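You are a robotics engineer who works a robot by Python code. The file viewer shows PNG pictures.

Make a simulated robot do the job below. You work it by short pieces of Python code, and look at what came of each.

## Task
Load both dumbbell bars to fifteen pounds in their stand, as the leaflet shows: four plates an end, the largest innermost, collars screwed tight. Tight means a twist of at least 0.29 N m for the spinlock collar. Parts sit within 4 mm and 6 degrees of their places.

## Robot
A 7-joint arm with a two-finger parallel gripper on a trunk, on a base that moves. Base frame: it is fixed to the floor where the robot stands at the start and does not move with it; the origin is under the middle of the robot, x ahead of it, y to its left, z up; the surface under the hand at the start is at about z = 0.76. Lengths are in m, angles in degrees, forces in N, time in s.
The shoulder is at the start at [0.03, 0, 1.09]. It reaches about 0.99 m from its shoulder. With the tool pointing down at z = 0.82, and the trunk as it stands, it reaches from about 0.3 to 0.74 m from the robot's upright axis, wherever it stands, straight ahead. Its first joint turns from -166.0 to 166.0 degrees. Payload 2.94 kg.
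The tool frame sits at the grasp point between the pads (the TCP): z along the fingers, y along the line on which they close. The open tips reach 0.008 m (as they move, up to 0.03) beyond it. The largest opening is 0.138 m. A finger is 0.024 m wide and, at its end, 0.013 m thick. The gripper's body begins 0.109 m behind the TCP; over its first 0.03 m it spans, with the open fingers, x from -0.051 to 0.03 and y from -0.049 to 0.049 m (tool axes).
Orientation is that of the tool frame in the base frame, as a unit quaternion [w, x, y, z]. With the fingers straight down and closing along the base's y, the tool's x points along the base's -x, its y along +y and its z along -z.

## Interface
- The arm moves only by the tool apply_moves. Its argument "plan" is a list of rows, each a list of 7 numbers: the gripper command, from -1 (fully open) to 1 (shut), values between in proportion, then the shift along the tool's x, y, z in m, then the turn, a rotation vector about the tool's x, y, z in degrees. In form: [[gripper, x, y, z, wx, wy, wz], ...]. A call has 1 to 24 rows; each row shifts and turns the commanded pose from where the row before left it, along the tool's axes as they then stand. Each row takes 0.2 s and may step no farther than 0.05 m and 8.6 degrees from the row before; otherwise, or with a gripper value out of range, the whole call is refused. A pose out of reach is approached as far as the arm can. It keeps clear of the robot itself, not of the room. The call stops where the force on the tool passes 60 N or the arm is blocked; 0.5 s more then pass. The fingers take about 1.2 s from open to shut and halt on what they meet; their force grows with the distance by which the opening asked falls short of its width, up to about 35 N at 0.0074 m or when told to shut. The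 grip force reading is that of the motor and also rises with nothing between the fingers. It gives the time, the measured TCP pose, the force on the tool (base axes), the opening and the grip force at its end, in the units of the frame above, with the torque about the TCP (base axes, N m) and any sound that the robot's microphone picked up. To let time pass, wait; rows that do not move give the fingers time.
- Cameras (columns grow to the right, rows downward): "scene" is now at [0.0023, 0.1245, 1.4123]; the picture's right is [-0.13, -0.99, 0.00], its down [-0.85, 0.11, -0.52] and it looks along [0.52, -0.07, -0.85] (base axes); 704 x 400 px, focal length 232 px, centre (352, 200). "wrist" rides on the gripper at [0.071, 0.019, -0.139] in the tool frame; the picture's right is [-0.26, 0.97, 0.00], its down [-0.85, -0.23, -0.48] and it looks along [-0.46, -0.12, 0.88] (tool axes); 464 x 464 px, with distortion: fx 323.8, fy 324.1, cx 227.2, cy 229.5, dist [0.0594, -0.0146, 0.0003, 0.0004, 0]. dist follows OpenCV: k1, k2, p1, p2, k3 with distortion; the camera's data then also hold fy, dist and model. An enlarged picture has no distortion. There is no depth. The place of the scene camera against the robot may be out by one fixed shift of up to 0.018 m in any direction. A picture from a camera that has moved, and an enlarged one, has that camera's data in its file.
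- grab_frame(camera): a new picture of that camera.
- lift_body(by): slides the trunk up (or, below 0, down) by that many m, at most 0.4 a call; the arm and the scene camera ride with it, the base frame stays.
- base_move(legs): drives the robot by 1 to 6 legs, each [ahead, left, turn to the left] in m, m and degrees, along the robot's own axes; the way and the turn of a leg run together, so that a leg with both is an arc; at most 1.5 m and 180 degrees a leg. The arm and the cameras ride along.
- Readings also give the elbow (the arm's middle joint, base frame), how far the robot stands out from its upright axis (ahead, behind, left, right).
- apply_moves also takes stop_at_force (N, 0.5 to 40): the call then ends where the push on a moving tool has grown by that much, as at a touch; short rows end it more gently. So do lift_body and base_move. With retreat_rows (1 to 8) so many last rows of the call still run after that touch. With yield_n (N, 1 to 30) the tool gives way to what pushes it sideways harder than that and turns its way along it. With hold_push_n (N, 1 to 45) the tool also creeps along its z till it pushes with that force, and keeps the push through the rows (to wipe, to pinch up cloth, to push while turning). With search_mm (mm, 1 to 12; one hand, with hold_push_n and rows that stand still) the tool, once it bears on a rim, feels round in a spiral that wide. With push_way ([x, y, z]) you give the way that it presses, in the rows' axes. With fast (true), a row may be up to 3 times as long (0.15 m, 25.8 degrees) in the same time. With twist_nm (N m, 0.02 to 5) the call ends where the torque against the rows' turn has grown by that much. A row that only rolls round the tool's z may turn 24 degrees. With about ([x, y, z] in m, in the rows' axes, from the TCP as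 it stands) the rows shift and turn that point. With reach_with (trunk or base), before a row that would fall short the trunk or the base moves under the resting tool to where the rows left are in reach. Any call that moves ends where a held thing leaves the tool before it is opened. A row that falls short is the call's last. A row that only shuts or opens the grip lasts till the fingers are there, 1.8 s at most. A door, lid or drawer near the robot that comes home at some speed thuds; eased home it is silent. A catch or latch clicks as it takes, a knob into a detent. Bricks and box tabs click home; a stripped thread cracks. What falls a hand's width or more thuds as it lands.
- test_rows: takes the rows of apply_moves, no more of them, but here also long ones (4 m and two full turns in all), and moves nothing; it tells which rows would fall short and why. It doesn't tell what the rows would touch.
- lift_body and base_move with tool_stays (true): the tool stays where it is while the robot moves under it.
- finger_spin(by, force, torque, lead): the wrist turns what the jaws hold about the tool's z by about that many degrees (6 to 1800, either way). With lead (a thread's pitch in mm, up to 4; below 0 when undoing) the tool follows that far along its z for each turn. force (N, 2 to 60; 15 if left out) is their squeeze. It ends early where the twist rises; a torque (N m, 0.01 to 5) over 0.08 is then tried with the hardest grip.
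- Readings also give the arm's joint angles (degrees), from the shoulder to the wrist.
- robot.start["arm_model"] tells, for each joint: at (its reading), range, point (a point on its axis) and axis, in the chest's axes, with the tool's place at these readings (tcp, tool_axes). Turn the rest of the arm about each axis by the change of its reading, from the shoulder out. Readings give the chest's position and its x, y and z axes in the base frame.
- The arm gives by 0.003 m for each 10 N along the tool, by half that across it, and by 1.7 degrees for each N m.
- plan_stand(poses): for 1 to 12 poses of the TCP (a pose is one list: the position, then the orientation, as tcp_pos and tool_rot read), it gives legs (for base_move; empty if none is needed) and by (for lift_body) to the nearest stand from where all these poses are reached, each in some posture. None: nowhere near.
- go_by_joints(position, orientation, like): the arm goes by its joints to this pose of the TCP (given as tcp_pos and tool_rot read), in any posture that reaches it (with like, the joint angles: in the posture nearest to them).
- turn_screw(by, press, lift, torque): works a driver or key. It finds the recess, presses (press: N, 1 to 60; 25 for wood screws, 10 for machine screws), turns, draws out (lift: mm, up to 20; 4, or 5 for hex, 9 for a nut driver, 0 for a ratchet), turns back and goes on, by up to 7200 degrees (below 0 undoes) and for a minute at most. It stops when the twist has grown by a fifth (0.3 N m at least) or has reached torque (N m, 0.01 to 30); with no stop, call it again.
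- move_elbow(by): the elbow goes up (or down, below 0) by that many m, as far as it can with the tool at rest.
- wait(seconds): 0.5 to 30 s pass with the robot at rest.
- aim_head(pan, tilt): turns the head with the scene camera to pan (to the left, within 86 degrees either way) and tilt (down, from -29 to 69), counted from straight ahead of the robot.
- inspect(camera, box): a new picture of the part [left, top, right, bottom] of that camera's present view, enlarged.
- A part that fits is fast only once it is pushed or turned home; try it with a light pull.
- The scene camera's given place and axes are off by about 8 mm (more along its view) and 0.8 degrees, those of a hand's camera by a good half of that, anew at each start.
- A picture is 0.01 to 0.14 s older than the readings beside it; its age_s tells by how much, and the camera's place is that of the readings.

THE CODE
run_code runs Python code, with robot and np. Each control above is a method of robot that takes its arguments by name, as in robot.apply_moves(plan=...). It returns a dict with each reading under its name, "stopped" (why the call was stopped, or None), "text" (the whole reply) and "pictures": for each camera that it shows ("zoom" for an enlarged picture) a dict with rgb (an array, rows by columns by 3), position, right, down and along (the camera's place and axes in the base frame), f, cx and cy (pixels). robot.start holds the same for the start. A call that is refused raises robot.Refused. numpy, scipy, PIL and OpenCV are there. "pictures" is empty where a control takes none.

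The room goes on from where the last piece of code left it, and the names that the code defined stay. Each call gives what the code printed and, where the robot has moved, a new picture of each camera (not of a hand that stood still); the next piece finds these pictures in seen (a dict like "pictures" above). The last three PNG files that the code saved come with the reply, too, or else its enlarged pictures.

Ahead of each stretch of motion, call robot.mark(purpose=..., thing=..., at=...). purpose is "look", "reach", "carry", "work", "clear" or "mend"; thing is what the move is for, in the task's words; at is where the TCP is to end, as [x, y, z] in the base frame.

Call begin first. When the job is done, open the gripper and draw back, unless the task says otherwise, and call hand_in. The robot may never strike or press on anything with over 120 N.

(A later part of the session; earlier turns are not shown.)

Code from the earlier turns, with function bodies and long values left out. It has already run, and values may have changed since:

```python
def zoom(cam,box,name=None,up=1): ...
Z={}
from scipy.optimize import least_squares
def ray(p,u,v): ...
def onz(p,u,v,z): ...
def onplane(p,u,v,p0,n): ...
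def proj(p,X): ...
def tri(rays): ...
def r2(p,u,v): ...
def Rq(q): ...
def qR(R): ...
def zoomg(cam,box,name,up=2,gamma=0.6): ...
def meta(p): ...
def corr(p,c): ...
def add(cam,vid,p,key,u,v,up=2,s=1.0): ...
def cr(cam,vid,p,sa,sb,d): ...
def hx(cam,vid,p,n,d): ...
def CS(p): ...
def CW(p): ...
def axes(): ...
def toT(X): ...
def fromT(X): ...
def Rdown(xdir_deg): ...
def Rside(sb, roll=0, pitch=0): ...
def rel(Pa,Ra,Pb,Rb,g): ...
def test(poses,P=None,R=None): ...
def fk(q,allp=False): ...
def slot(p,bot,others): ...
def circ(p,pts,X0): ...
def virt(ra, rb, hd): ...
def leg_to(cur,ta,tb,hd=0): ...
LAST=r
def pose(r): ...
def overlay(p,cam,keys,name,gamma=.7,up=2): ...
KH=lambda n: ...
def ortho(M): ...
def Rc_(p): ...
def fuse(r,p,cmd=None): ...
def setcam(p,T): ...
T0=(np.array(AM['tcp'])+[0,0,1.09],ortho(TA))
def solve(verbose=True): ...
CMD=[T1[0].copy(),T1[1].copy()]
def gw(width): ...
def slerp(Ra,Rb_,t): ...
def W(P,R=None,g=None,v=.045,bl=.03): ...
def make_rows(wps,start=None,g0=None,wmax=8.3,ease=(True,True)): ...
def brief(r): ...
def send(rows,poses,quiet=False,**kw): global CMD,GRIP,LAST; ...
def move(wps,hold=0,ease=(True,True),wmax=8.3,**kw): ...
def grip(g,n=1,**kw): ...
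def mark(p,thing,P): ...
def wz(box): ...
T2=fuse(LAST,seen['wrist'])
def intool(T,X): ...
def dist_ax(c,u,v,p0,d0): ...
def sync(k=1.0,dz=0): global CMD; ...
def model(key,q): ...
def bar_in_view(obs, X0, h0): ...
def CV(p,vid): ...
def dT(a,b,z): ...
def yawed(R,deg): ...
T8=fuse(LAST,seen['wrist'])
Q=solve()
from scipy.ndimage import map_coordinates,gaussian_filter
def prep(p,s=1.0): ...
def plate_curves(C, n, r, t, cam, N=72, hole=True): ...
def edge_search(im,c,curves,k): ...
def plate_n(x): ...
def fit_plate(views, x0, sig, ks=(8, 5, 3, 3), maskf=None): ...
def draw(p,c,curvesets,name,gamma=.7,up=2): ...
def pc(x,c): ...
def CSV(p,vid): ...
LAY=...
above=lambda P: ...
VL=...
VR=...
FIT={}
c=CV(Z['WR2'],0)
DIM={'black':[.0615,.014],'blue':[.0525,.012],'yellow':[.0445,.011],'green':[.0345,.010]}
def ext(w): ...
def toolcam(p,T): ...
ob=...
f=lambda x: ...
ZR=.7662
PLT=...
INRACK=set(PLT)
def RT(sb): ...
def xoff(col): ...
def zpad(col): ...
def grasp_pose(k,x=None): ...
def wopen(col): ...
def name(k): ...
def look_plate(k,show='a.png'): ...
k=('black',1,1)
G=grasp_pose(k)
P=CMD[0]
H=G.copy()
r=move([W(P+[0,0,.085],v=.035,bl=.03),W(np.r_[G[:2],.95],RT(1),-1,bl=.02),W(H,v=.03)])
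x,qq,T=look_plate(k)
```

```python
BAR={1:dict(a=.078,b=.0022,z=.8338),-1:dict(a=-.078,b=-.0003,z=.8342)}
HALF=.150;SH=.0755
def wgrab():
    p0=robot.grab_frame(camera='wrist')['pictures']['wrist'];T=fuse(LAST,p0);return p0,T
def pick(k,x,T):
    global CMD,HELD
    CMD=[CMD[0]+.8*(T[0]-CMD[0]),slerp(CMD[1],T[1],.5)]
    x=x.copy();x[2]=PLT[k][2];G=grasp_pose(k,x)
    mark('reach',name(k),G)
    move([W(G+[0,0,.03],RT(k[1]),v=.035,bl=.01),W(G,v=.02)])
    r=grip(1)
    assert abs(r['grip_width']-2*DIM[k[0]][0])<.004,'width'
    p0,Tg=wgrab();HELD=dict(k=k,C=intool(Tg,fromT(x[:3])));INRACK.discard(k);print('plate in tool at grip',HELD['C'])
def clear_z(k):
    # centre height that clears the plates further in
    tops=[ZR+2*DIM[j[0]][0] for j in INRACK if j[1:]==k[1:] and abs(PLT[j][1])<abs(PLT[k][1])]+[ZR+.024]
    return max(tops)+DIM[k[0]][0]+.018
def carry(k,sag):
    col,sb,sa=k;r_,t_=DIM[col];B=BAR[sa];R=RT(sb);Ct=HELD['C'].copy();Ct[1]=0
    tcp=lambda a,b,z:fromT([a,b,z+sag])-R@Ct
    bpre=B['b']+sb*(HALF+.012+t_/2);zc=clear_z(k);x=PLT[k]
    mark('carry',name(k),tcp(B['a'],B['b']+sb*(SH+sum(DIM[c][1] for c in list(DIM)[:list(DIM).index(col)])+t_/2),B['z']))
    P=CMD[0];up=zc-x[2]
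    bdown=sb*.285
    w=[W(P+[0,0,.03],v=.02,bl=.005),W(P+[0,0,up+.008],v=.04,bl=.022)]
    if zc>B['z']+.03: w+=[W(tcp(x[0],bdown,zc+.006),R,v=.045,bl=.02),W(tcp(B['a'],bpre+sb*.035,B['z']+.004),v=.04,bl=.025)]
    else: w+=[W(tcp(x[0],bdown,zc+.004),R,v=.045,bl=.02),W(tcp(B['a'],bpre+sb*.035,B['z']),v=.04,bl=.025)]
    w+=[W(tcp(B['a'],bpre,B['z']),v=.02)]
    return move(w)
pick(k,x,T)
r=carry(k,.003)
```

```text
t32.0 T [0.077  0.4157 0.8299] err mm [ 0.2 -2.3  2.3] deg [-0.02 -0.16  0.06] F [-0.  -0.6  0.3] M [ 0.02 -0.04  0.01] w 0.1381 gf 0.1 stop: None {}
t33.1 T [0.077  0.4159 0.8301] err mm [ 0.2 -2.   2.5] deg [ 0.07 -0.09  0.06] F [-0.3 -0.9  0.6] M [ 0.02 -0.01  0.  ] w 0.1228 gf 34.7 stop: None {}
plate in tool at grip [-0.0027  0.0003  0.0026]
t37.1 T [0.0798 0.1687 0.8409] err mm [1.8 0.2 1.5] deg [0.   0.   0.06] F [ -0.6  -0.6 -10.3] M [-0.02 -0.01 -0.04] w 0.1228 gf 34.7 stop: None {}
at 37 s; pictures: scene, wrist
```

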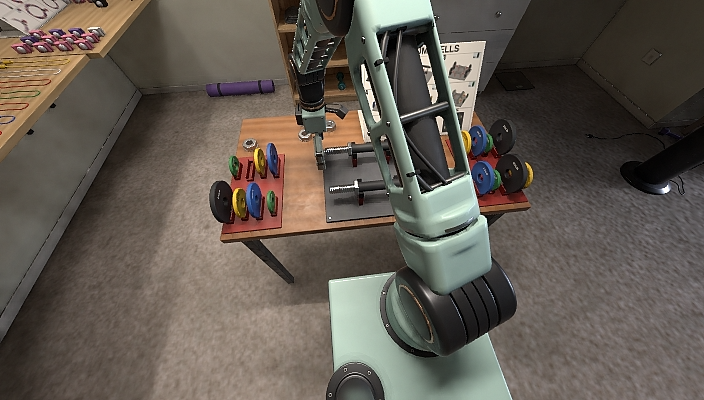

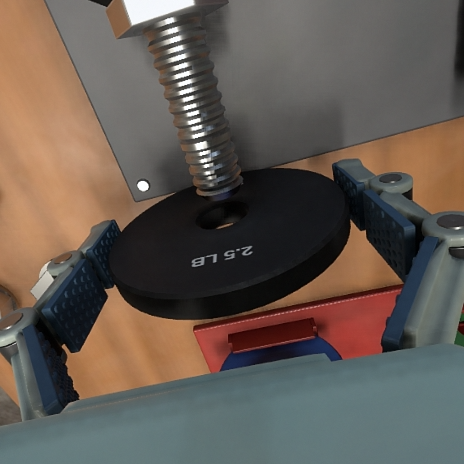

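```python
def look_held(show='a.png',show2='b.png'):
    k=HELD['k'];col,sb,sa=k;p0,T=wgrab();c0=CW(setcam(p0,T))
    C=toT(T[0]+T[1]@HELD['C']);n=T[1][:,0]@axes();n=n/n[1]
    x0=np.r_[C,n[2],n[0],DIM[col]]
    uv=proj(c0,np.concatenate([P for P,m in pc(x0,c0)]));lo=uv.min(0)-14;hi=uv.max(0)+14
    p=wz([max(lo[0],0),max(lo[1],0),min(hi[0],464),min(hi[1],464)]);c=CW(p)
    x,qq=fit_plate([(c,prep(p),1)],x0,[.001,.002,.002,.02,.01,.0001,.0002],ks=(9,5,3,2))
    draw(p,c,[pc(x,c)],show,gamma=.5)
    Ct=intool(T,fromT(x[:3]))
    print('held',x[:3],'lean,yaw deg',np.degrees(x[3:5]).round(2),'r,t',x[5:],'q',round(qq,2),'in tool',Ct,'was',HELD['C'])
    return x,T,Ct,qq
x,T,Ct,qq=look_held()
Z['e1']=wz([130,0,290,240]);c=CW(Z['e1'])
def barcurves(B,sb,bs,r_):
    ph=np.linspace(0,2*np.pi,48,endpoint=False)
    return [(fromT(np.c_[B['a']+r_*np.cos(ph),np.full(48,B['b']+sb*b),B['z']+r_*np.sin(ph)]),np.sin(ph)>-.3) for b in bs]
draw(Z['e1'],c,barcurves(BAR[1],1,[.08,.1,.12,.147],.0125)+[pc(x,c)[3]],'b.png',gamma=.6)
```

```text
held [0.0796 0.171  0.8376] lean,yaw deg [-0.21 -0.02] r,t [0.0615 0.0136] q 0.97 in tool [-0.0021 -0.0001  0.0033] was [-0.0027  0.0003  0.0026]
Traceback (most recent call last):
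  File "code42", line 17, in <module>
    draw(Z['e1'],c,barcurves(BAR[1],1,[.08,.1,.12,.147],.0125)+[pc(x,c)[3]],'b.png',gamma=.6)
    ~~~~^^^^^^^^^^^^^^^^^^^^^^^^^^^^^^^^^^^^^^^^^^^^^^^^^^^^^^^^^^^^^^^^^^^^^^^^^^^^^^^^^^^^^
  File "code37", line 50, in draw
    for P,m in cs:
        ^^^
ValueError: too many values to unpack (expected 2)
at 37 s; pictures: a.png
```

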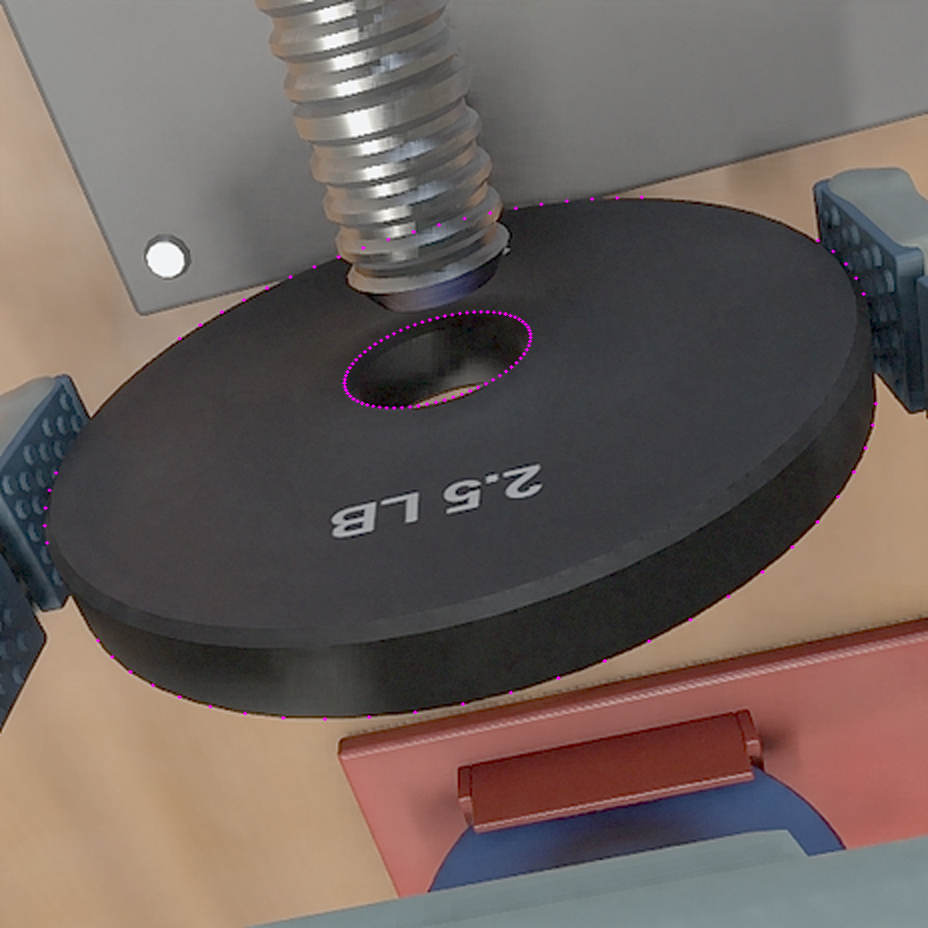

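```python
draw(Z['e1'],c,[barcurves(BAR[1],1,[.08,.1,.12,.147],.0125)+[pc(x,c)[3]]],'b.png',gamma=.6)
print(toT(onz(CW(wz([100,150,180,220])),1,1,Q['Zs'])))
p=wz([120,160,170,210]);g=p['rgb'].astype(float).mean(2);m=g>200;vv,uu=np.nonzero(m);print('bolt',toT(onz(CW(p),uu.mean()+.5,vv.mean()+.5,Q['Zs']+.0008)),m.sum())
```

```text
[0.1542 0.1243 0.7697]
bolt [0.1373 0.1586 0.7705] 6825
at 37 s; pictures: b.png
```

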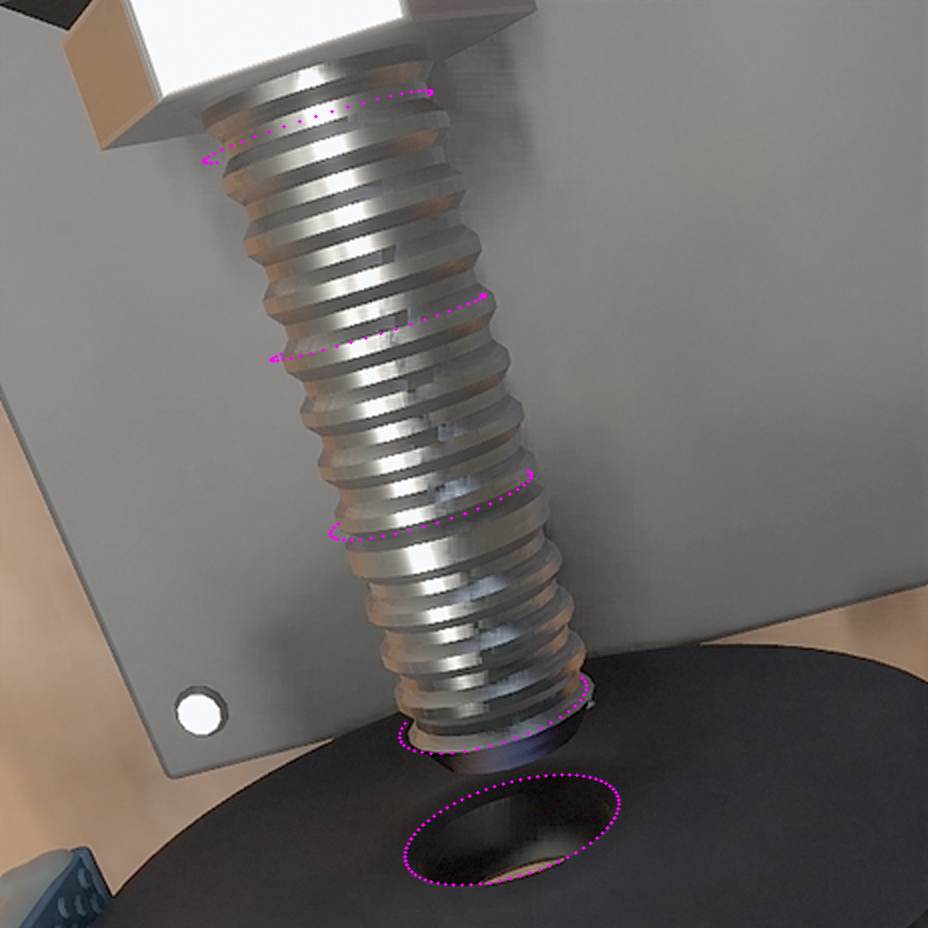

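```python
HELD['C']=Ct
T_before=T
r=move([W(CMD[0]+dT(-.0022,-.008,-.0038),v=.01)],ease=(False,False),hold=0)
p0,T=wgrab();print((T[0]-T_before[0])@axes()*1e3, toT(T[0]+T[1]@HELD['C']))
```

```text
t37.7 T [0.0795 0.1606 0.8363] err mm [3.7 0.1 0.7] deg [0.   0.   0.22] F [ -0.5  -0.4 -10. ] M [-0.05  0.   -0.01] w 0.1228 gf 34.0 stop: None {}
[-0.518  -7.8683 -4.2402] [0.0791 0.1631 0.8333]
at 38 s; pictures: scene, wrist
```

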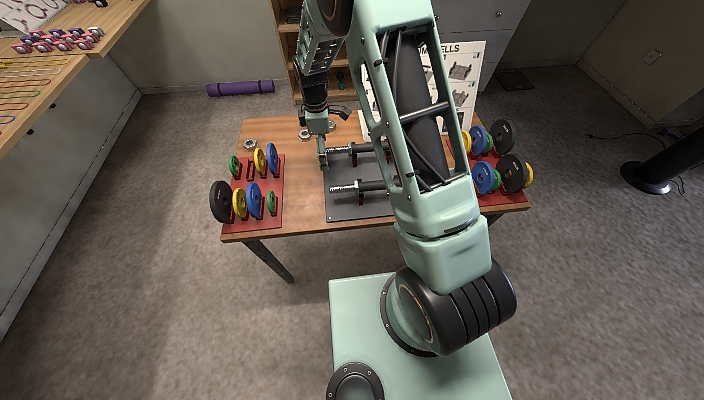

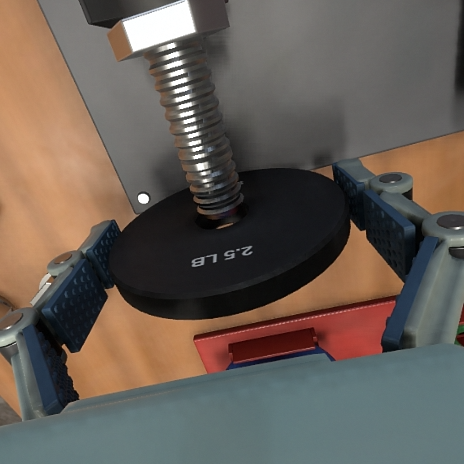

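```python
def line(Pa,Pb_,N=60):
    P=np.linspace(Pa,Pb_,N);m=np.ones(N,bool);m[[0,-1]]=False;return P,m
EA,EB=.148,.168
def view_fix(sb,sa,show=None,p0=None,T=None):
    if p0 is None: p0,T=wgrab()
    c0=CW(setcam(p0,T));z=Q['Zs']
    cs=lambda d:[line(fromT([sa*EA+d[0],sb*.11,z]),fromT([sa*EA+d[0],sb*.165,z]),40),line(fromT([sa*.145,sb*EB+d[1],z]),fromT([sa*.12,sb*EB+d[1],z]),20),line(fromT([sa*.035,sb*EB+d[1],z]),fromT([-sa*.03,sb*EB+d[1],z]),40)]
    im=prep(p0,.7);d=np.zeros(2)
    for kk in (5,2.5):
        idx,Ps,Ns,Ws=edge_search(im,c0,cs(d),kk)
        f=lambda y:np.r_[np.einsum('ij,ij->i',proj(c0,np.array([cs(y*1e-3)[a][0][i] for a,i in idx]))-Ps,Ns)*Ws,y/3]
        r=least_squares(f,d*1e3,loss='cauchy',f_scale=.3);d=r.x*1e-3
    good=np.abs(r.fun[:-2])<.5;na=sum(g for g,(a,i) in zip(good,idx) if a==0);nb=good.sum()-na
    if show: draw(p0,c0,[cs(d)],show)
    return d,na,nb
print(view_fix(1,1,'a.png'))
p=wz([120,175,170,225]);g=p['rgb'].astype(float).mean(2);m=g>200;vv,uu=np.nonzero(m);print('bolt',toT(onz(CW(p),uu.mean()+.5,vv.mean()+.5,Q['Zs']+.0008)),m.sum())
Z['e1']=wz([130,0,290,240]);c=CW(Z['e1']);xx=np.r_[toT(T[0]+T[1]@HELD['C']),x[3:]]
draw(Z['e1'],c,[barcurves(BAR[1],1,[.08,.1,.12,.147],.0125)+[pc(xx,c)[3]]],'b.png',gamma=.6)
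```

```text
(array([0.0017, 0.0005]), np.int64(38), np.int64(10))
bolt [0.1387 0.1587 0.7705] 6692
at 38 s; pictures: a.png, b.png
```

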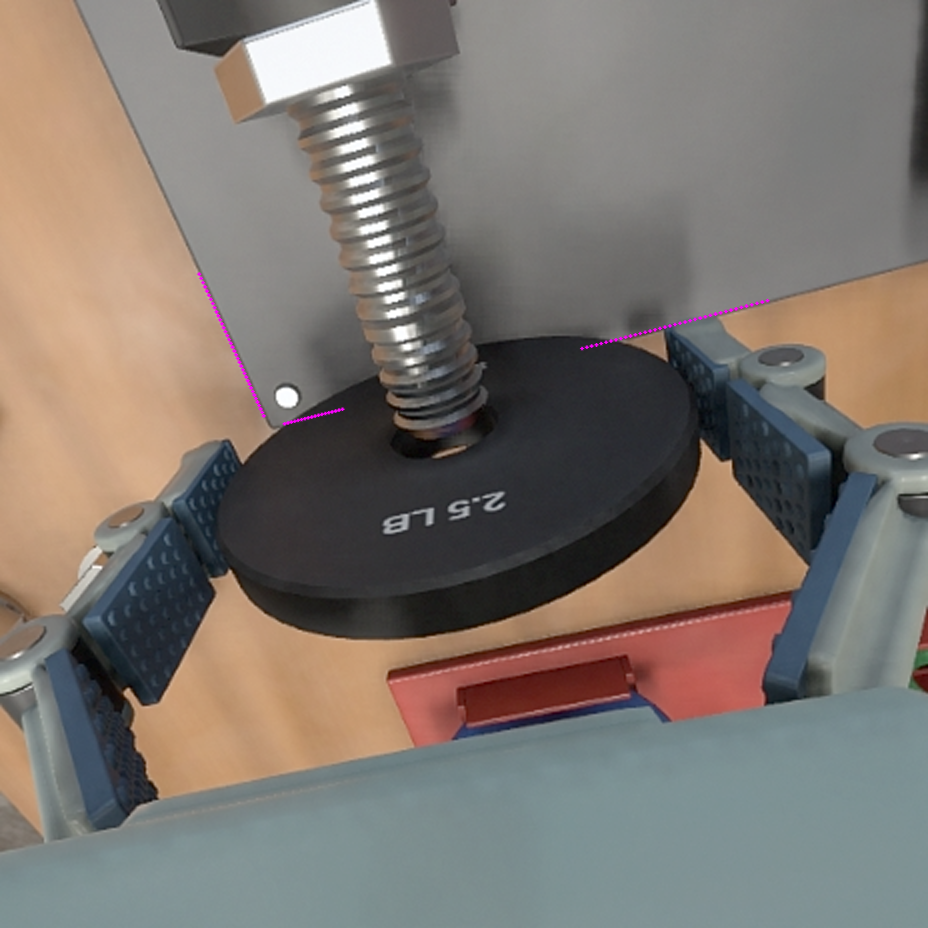

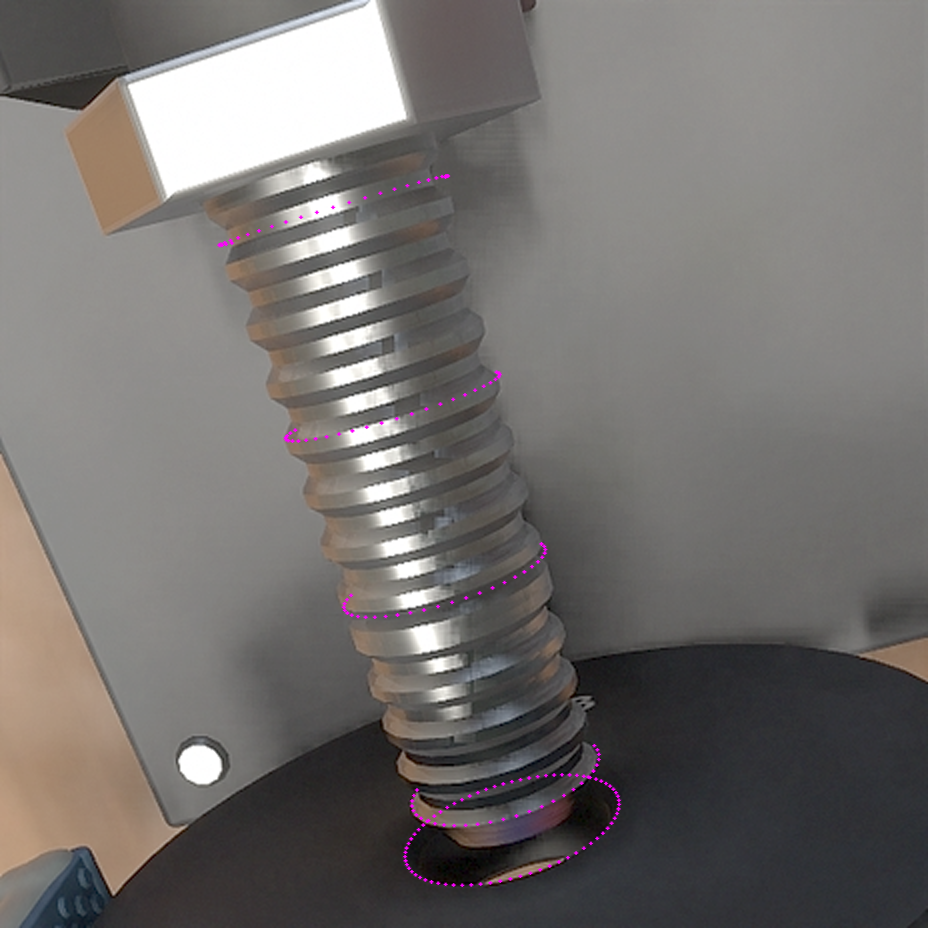

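```python
def bar_side(sb,sa,b0,b1,show=None):
    B=BAR[sa];p0,T=wgrab();c0=CW(setcam(p0,T))
    uv=proj(c0,fromT([[B['a']+da,B['b']+sb*b,B['z']] for da in(-.02,.02) for b in(b0,.152)]));lo=uv.min(0)-3;hi=uv.max(0)+3
    p=wz([max(lo[0],0),max(lo[1],0),min(hi[0],464),min(hi[1],464)]);c=CW(p);im=prep(p,1.0)
    cam=toT(c['position']);v=np.array([B['a']-cam[0],B['z']-cam[2]]);v/=np.linalg.norm(v);e=np.array([-v[1],v[0]]);e*=np.sign(e[0])
    s=np.arange(.0165,.008,-.0001);out={};pts=[]
    for side in(-1,1):
        L=[]
        for b in np.arange(b0,b1,.0004):
            P=fromT(np.c_[B['a']+side*s*e[0],np.full(len(s),B['b']+sb*b),B['z']+side*s*e[1]]);q=proj(c,P)-.5
            if q.min()<1 or q.max()>462: continue
            pr=np.stack([map_coordinates(im[...,j],[q[:,1],q[:,0]],order=1) for j in range(3)],1)
            g=np.linalg.norm(pr[4:]-pr[:-4],axis=1)
            j=np.where((g[1:-1]>.035)&(g[1:-1]>=g[:-2])&(g[1:-1]>=g[2:]))[0]
            if len(j): L.append(s[j[0]+3]);pts.append(P[j[0]+3])
        L=np.array(L);out[side]=(np.percentile(L,[25,50,75]),len(L))
    da=(out[1][0]-out[-1][0])/2;w=(out[1][0]+out[-1][0])/2
    if show: draw(p,c,[[(np.array(pts),np.ones(len(pts),bool))]],show,gamma=.6)
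    print('bar offset mm',(da*1e3).round(2),'radius',(w*1e3).round(2),out[1][1],out[-1][1])
    return float(da[1:].mean()),float(w[2])
bar_side(1,1,.10,.14,'a.png')
```

```text
bar offset mm [-0.1   0.1   0.15] radius [11.8  12.3  12.45] 101 99
at 38 s; pictures: a.png
```

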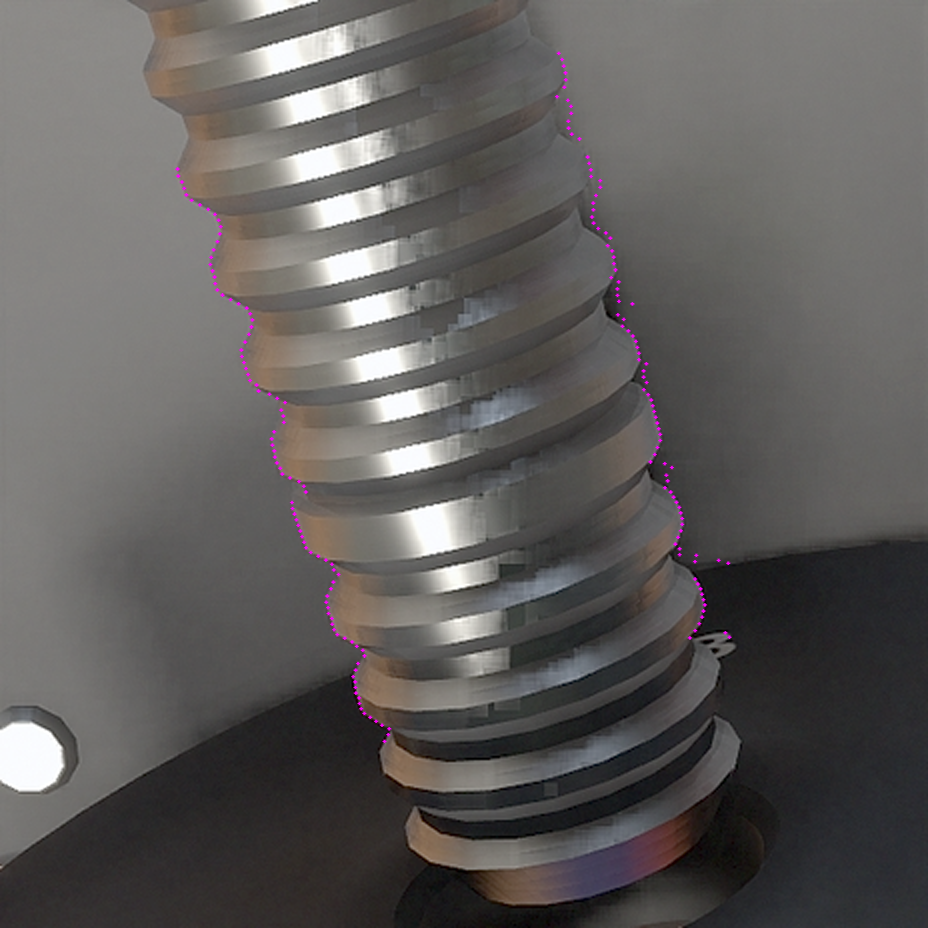

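```python
P=CMD[0]+dT(-.001,0,.0003)
r=move([W(P+dT(0,-.004,0),v=.006,bl=.002),W(P+dT(0,-.0825,0),v=.012)],ease=(False,False),stop_at_force=7)
print(r['text']);p0,T=wgrab();print(toT(T[0]+T[1]@HELD['C']))
```

```text
t41.7 T [0.0771 0.0824 0.8377] err mm [2.3 4.4 1.8] deg [0.09 0.07 0.06] F [  0.7   1.9 -10.9] M [ 0.04  0.   -0.01] w 0.1228 gf 34.7 stop: stopped in row 8: the force on the tool changed by as much as was asked; the commanded pose now lies on the row's line, as far along as the tool got {}
clock: 41.7
tcp_pos: [0.4323, 0.1314, 0.8377]
tool_rot: [0.0, 0.775, -0.632, -0.001]
contact_force: [0.3, 2.0, -10.9]
ft_torque: [0.04, 0.01, -0.01]
grip_width: 0.1228
finger_force: 34.7
joint angles: [-8.9, 39.6, 0.5, 98.6, -0.3, 41.8, -80.3]
elbow: [0.1907, 0.032, 1.3474]
joints allow a turn about the tool's z of: [300.0, -140.0]
trunk travel left (down, up): [-0.313, 0.141]
robot x, y, heading: [-0.0758, -0.0605, 11.7]
stands out: [0.624, 0.283, 0.283, 0.283]
chest position: [-0.0751, -0.0595, 1.0924]
chest axes: [[0.9789, 0.2043, -0.001], [-0.2043, 0.9789, -0.0004], [0.0009, 0.0006, 1.0]]
head pan, tilt: [-7.3, 58.6]
stopped in row 8: the force on the tool changed by as much as was asked; the commanded pose now lies on the row's line, as far along as the tool got
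[0.0774 0.0841 0.8346]
at 42 s; pictures: scene, wrist
```

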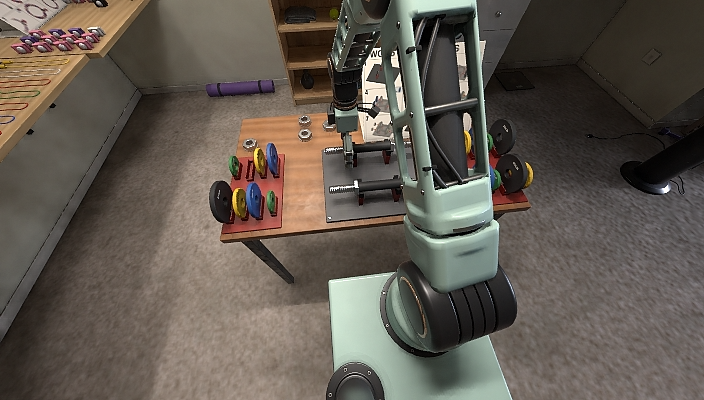

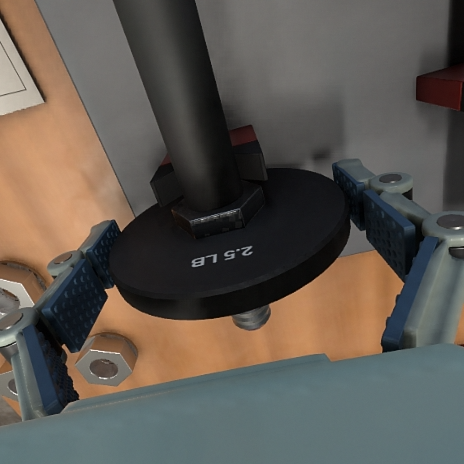

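```python
ONBAR={(sb,sa):[] for sb in(1,-1) for sa in(1,-1)}
def release():
    global CMD
    col,sb,sa=HELD['k'];mark('clear',name(HELD['k']),CMD[0]+dT(0,sb*.03,.06))
    r=grip(gw(wopen(col)));ONBAR[(sb,sa)].append(col)
    p0,T=wgrab();CMD=[T[0].copy(),slerp(CMD[1],T[1],.3)]
def hover_z(k): return max([ZR+2*DIM[j[0]][0] for j in INRACK if j[1]==k[1]])+.009+ext(wopen(k[0]))+.022
def goto_plate(k):
    col,sb,sa=k;G=grasp_pose(k);mark('reach',name(k),G);P=CMD[0];Pt=toT(P);s0=np.sign(Pt[1]);hz=hover_z(k);Gt=toT(G)
    H=np.r_[G[:2],hz];g=gw(wopen(col))
    if s0==sb:
        w=[W(P+dT(0,sb*.012,.02),v=.025,bl=.008),W(fromT([Pt[0],Pt[1]+sb*.07,hz]),None,g,bl=.035),W(np.r_[G[:2],hz+.014]-dT(0,sb*.012,0),RT(sb),bl=.02),W(H,v=.025)]
    else:
        zt=max(hz+.02,.95)
        w=[W(P+dT(0,s0*.008,.02),v=.025,bl=.008),W(fromT([Pt[0],Pt[1]+s0*.01,zt-.01]),None,None,bl=.03),W(fromT([(Pt[0]+Gt[0])/2,(Pt[1]+Gt[1])/2,zt+.02]),Rdown(180),g,bl=.08),W(np.r_[G[:2],hz+.016],RT(sb),bl=.012),W(H,v=.025)]
    return move(w)
release()
k=('black',1,-1)
goto_plate(k);x,qq,T=look_plate(k)
```

```text
t43.1 T [0.0772 0.0821 0.8375] err mm [2.4 4.1 1.6] deg [0.09 0.07 0.06] F [-0.5 -0.1  0.1] M [ 0.   -0.04  0.03] w 0.138 gf 0.0 stop: None {}
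t46.1 T [-0.0788  0.4615  0.9203] err mm [-0.8  1.1  0.1] deg [-0.07  0.09  0.06] F [ 0.1 -0.2  0.4] M [-0.01 -0.02 -0.01] w 0.138 gf 0.1 stop: None {}
('black', 1, -1) fit-nominal mm [-0.5  0.8 -0.4] lean,yaw deg [-0.4  0.1] r,t [0.0616 0.0139] q 1.0 tcp [-0.0782  0.4616  0.9202]
at 46 s; pictures: scene, wrist, a.png
```

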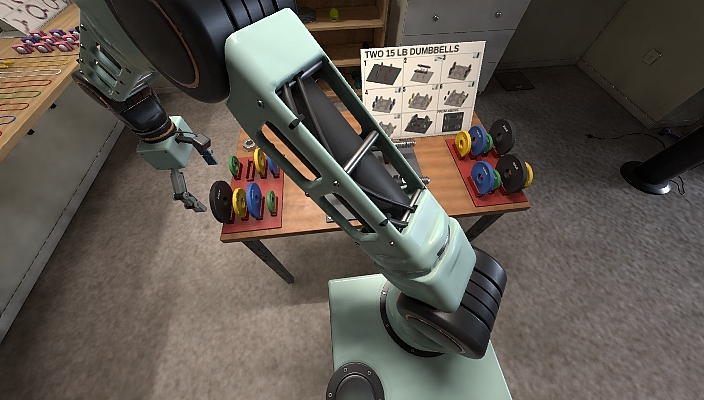

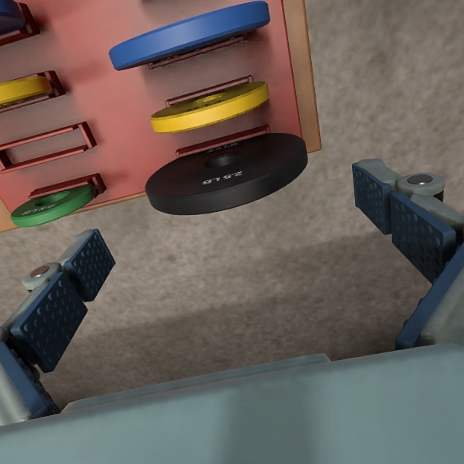

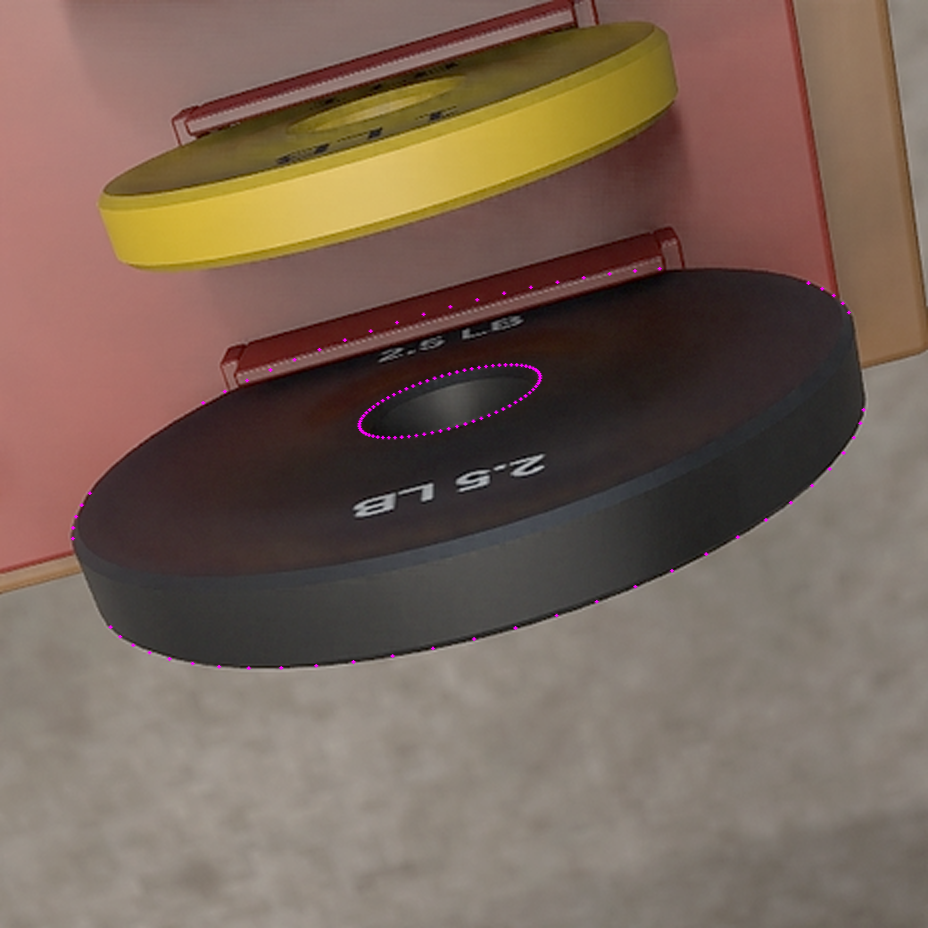

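```python
pick(k,x,T)
r=carry(k,0.)
def stack(col): return sum(DIM[c][1] for c in list(DIM)[:list(DIM).index(col)])
def align():
    col,sb,sa=HELD['k'];x,T,Ct,qq=look_held('a.png')
    Cm=HELD['C']*np.array([0,0,.4])+Ct*np.array([1,1,.6]);C=toT(T[0]+T[1]@Cm)
    da,w=bar_side(sb,sa,max(.10,SH+stack(col)+.006),.138,'b.png')
    d=np.array([BAR[sa]['a']+da-C[0],0,BAR[sa]['z']-C[2]]);HELD['C']=Cm
    ok=qq>.8 and .0118<w<.0132 and abs(da)<.002 and np.abs(np.degrees(x[3:5])).max()<2 and np.abs(d).max()<.006
    print('correction mm',(d*1e3).round(1),'gap to bar end',round(sb*(C[1]-BAR[sa]['b'])-HALF-DIM[col][1]/2,4),'ok',ok)
    return d,C,ok
d,C,ok=align()
```

```text
t47.4 T [-0.0785  0.4605  0.8286] err mm [ 0.1 -0.7  1. ] deg [0.09 0.07 0.06] F [0.3 0.9 0.1] M [ 0.02 -0.04 -0.02] w 0.138 gf 0.0 stop: None {}
t48.5 T [-0.0792  0.4608  0.8286] err mm [-0.7 -0.4  1. ] deg [ 0.07 -0.09  0.06] F [2.3 0.6 0.3] M [-0.02  0.    0.04] w 0.1225 gf 35.0 stop: None {}
plate in tool at grip [-0.0004 -0.0005  0.0012]
t51.9 T [-0.0752  0.1674  0.8358] err mm [ 2.8 -0.9  0.4] deg [0.09 0.07 0.15] F [ -0.    0.4 -11. ] M [-0.04  0.02  0.01] w 0.1225 gf 34.0 stop: None {}
held [-0.0756  0.1681  0.8343] lean,yaw deg [ 0.   -0.09] r,t [0.0615 0.0138] q 0.93 in tool [-0.0006 -0.      0.0012] was [-0.0004 -0.0005  0.0012]
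bar offset mm [-0.35 -0.4  -0.3 ] radius [11.35 12.1  12.4 ] 90 96
correction mm [-2.7  0.  -0.1] gap to bar end 0.0114 ok True
at 52 s; pictures: scene, wrist, a.png, b.png
```

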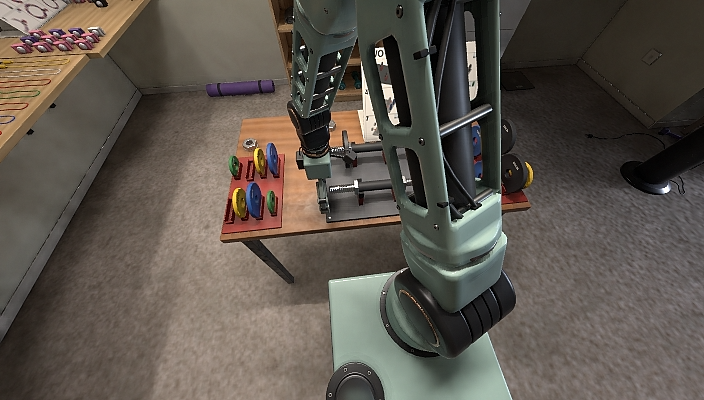

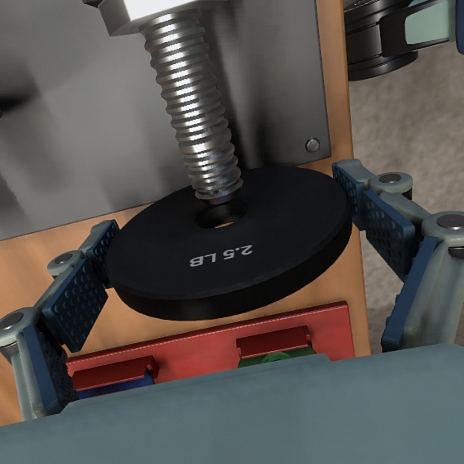

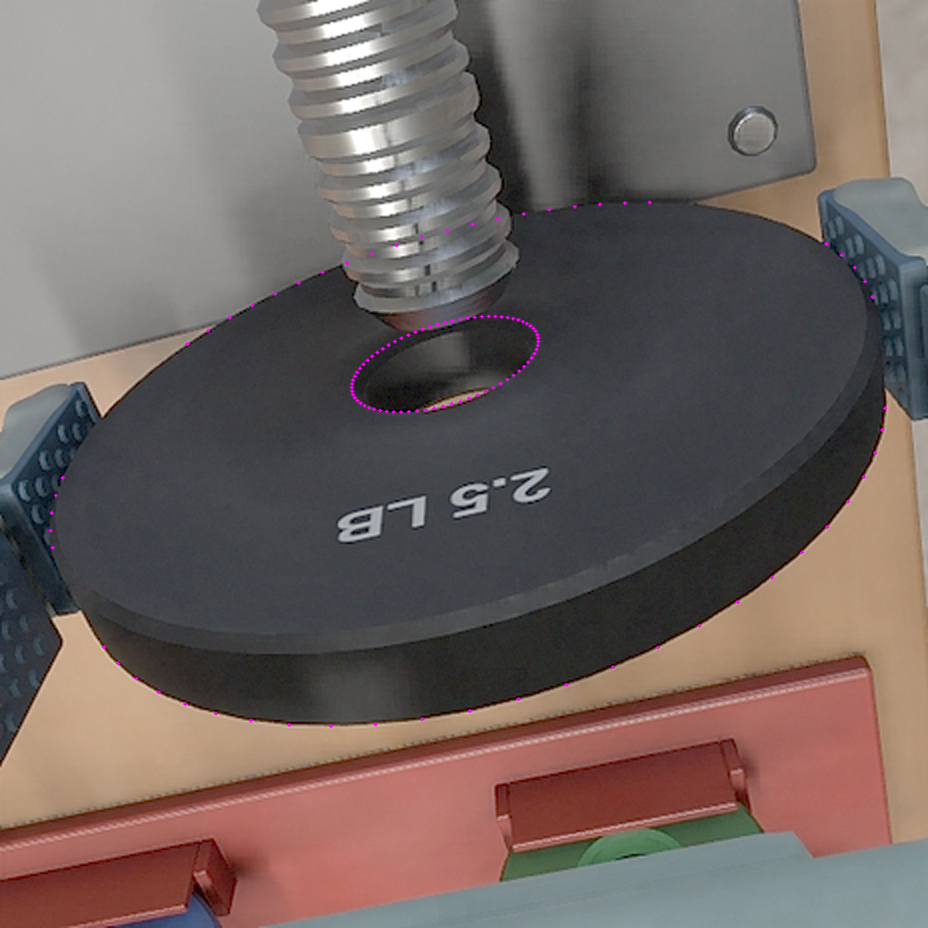

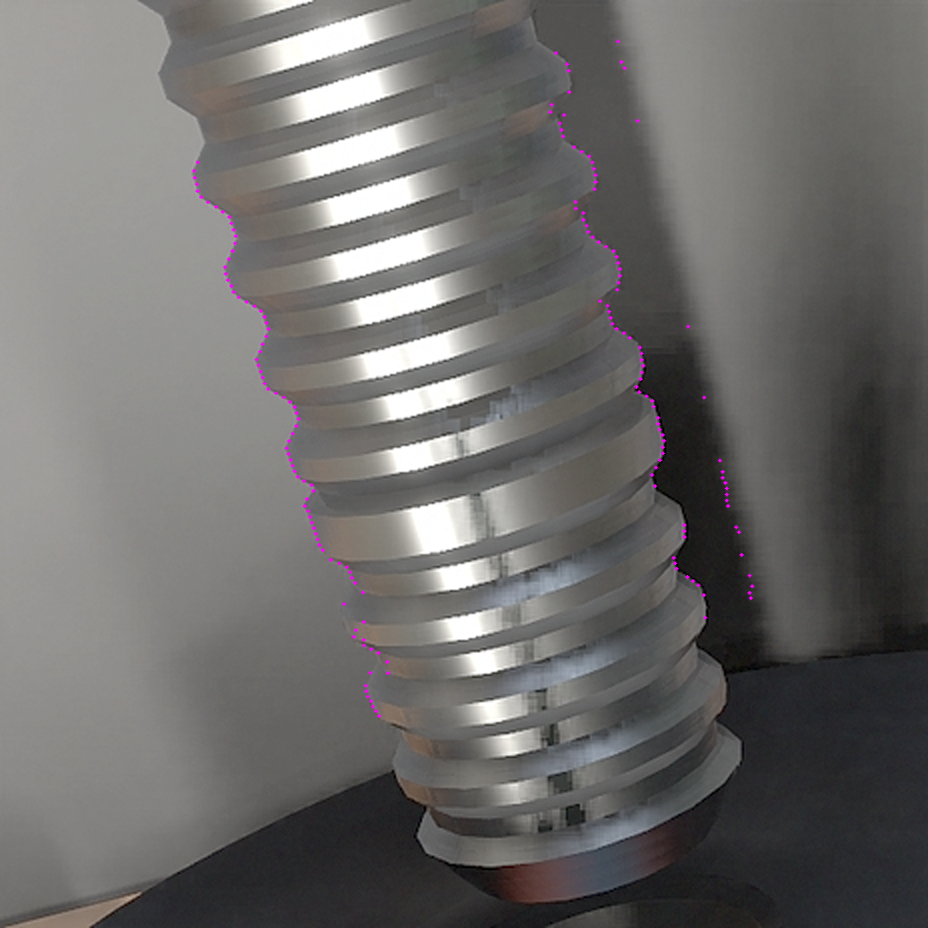

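```python
def slide(d,C,F=7,extra=.003):
    col,sb,sa=HELD['k'];home=BAR[sa]['b']+sb*(SH+stack(col)+DIM[col][1]/2);L=abs(C[1]-home)
    P=CMD[0]+dT(*d)
    r=move([W(P+dT(0,-sb*.005,0),v=.006,bl=.002),W(P+dT(0,-sb*(L+extra),0),v=.012)],ease=(False,False),stop_at_force=F)
    p0,T=wgrab();Cn=toT(T[0]+T[1]@HELD['C']);gap=sb*(Cn[1]-home)
    print('plate at',Cn,'short of home mm',round(gap*1e3,1));return gap,r
gap,r=slide(d,C)
```

```text
t55.8 T [-0.0792  0.0822  0.8348] err mm [ 1.5  2.8 -0.5] deg [ 0.23 -0.11  0.06] F [  2.5   4.3 -10.7] M [ 0.11 -0.02 -0.02] w 0.1225 gf 34.9 stop: None {}
plate at [-0.0794  0.0825  0.8336] short of home mm 0.3
at 56 s; pictures: scene, wrist
```

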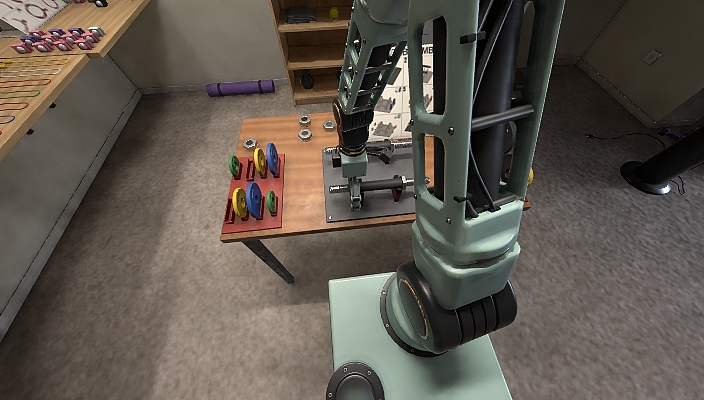

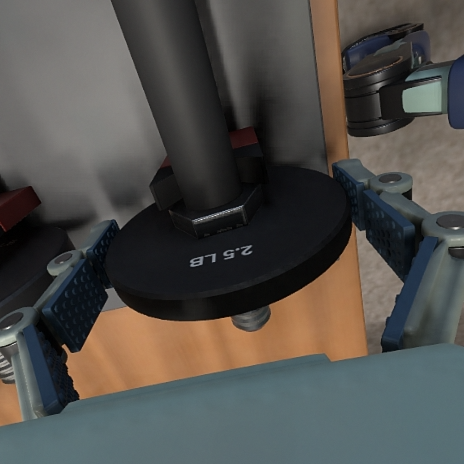

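```python
release()
k=('black',-1,-1)
r=goto_plate(k);x,qq,T=look_plate(k);print(r['joint angles'])
```

```text
t57.0 T [-0.0795  0.0812  0.8353] err mm [1.2 1.8 0. ] deg [ 0.23 -0.11  0.06] F [ 0.4 -0.3 -0.6] M [0.   0.01 0.01] w 0.1379 gf 0.0 stop: None {}
t63.2 T [-0.0815 -0.4181  0.9184] err mm [-3.5 -1.5 -1.8] deg [ 0.07 -0.09 -0.1 ] F [ 0.3  0.5 -0.1] M [-0.01  0.    0.  ] w 0.1379 gf 0.1 stop: None {}
('black', -1, -1) fit-nominal mm [-0.5 -0.9 -0.1] lean,yaw deg [0.6 0.1] r,t [0.0615 0.0139] q 0.9 tcp [-0.0808 -0.4178  0.9185]
[24.8, 41.1, -37.3, 89.6, 27.9, 59.0, 20.4]
at 63 s; pictures: scene, wrist, a.png
```

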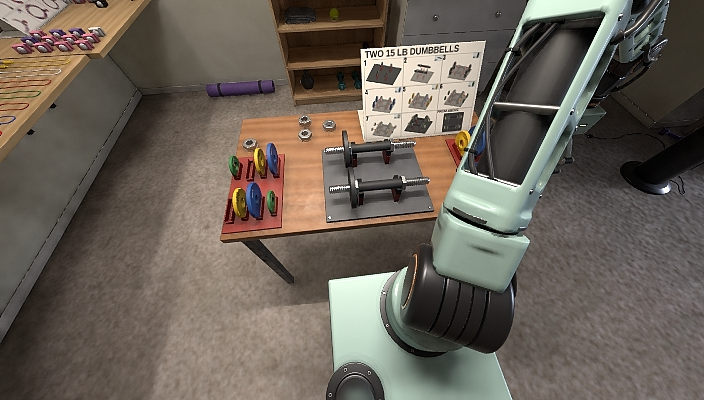

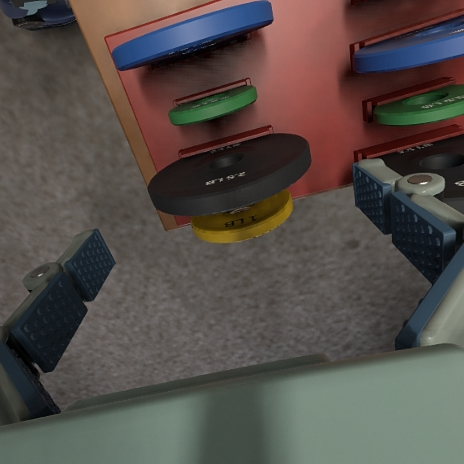

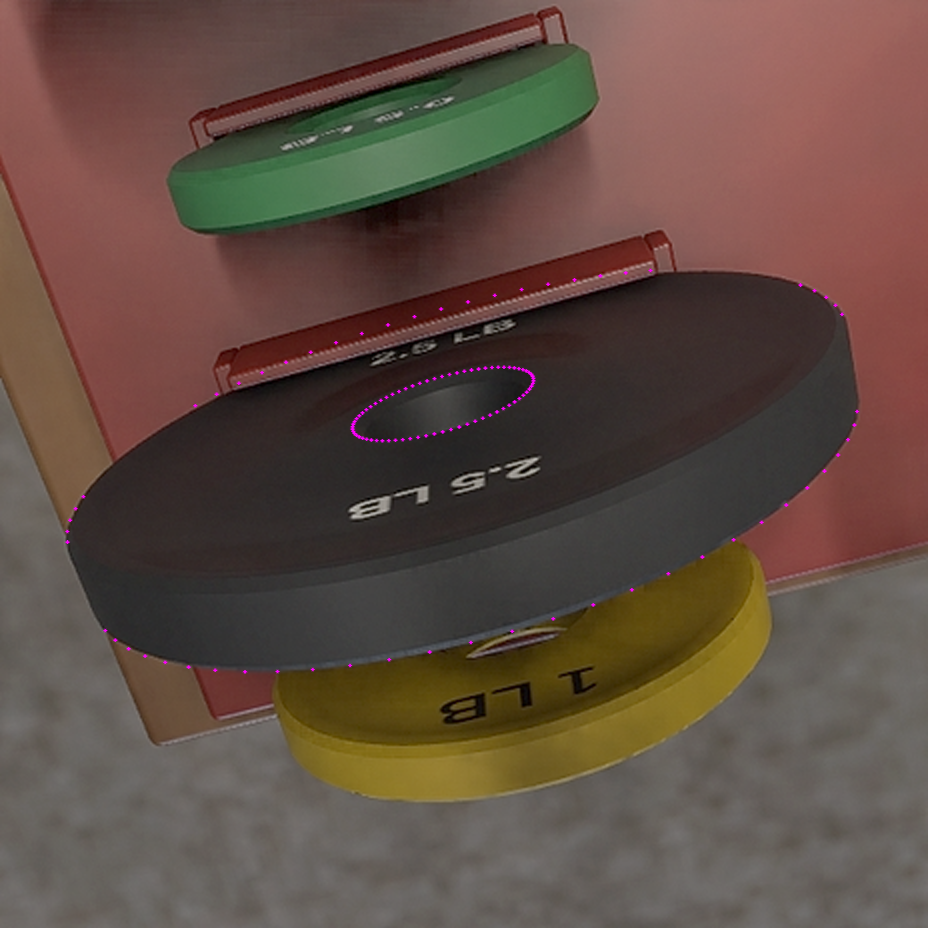

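```python
pick(k,x,T)
r=carry(k,0.)
d,C,ok=align()
```

```text
t64.5 T [-0.0799 -0.4175  0.8279] err mm [-1.5  0.   0.3] deg [ 0.07 -0.09  0.06] F [-0.4 -0.8 -0.4] M [-0.01 -0.04 -0.02] w 0.1379 gf 0.1 stop: None {}
t65.6 T [-0.0797 -0.4184  0.828 ] err mm [-1.2 -0.9  0.4] deg [ 0.13 -0.34  0.06] F [ 2.6 -0.8  0.5] M [ 0.02 -0.05  0.01] w 0.1225 gf 34.0 stop: None {}
plate in tool at grip [0.0008 0.0007 0.0004]
t68.8 T [-0.0769 -0.1721  0.8328] err mm [ 1.1 -2.  -1.8] deg [-0.59 -0.18  0.06] F [ -1.7  -3.5 -10. ] M [-0.31  0.04  0.04] w 0.1225 gf 34.6 stop: None {}
held [-0.0761 -0.1711  0.8355] lean,yaw deg [-3.69  0.28] r,t [0.0615 0.014 ] q 0.89 in tool [ 0.0014  0.0005 -0.0025] was [0.0008 0.0007 0.0004]
bar offset mm [ 0.2   0.   -0.15] radius [12.   12.4  12.75] 96 93
correction mm [-2.   0.  -0.2] gap to bar end 0.0138 ok False
at 69 s; pictures: scene, wrist, a.png, b.png
```

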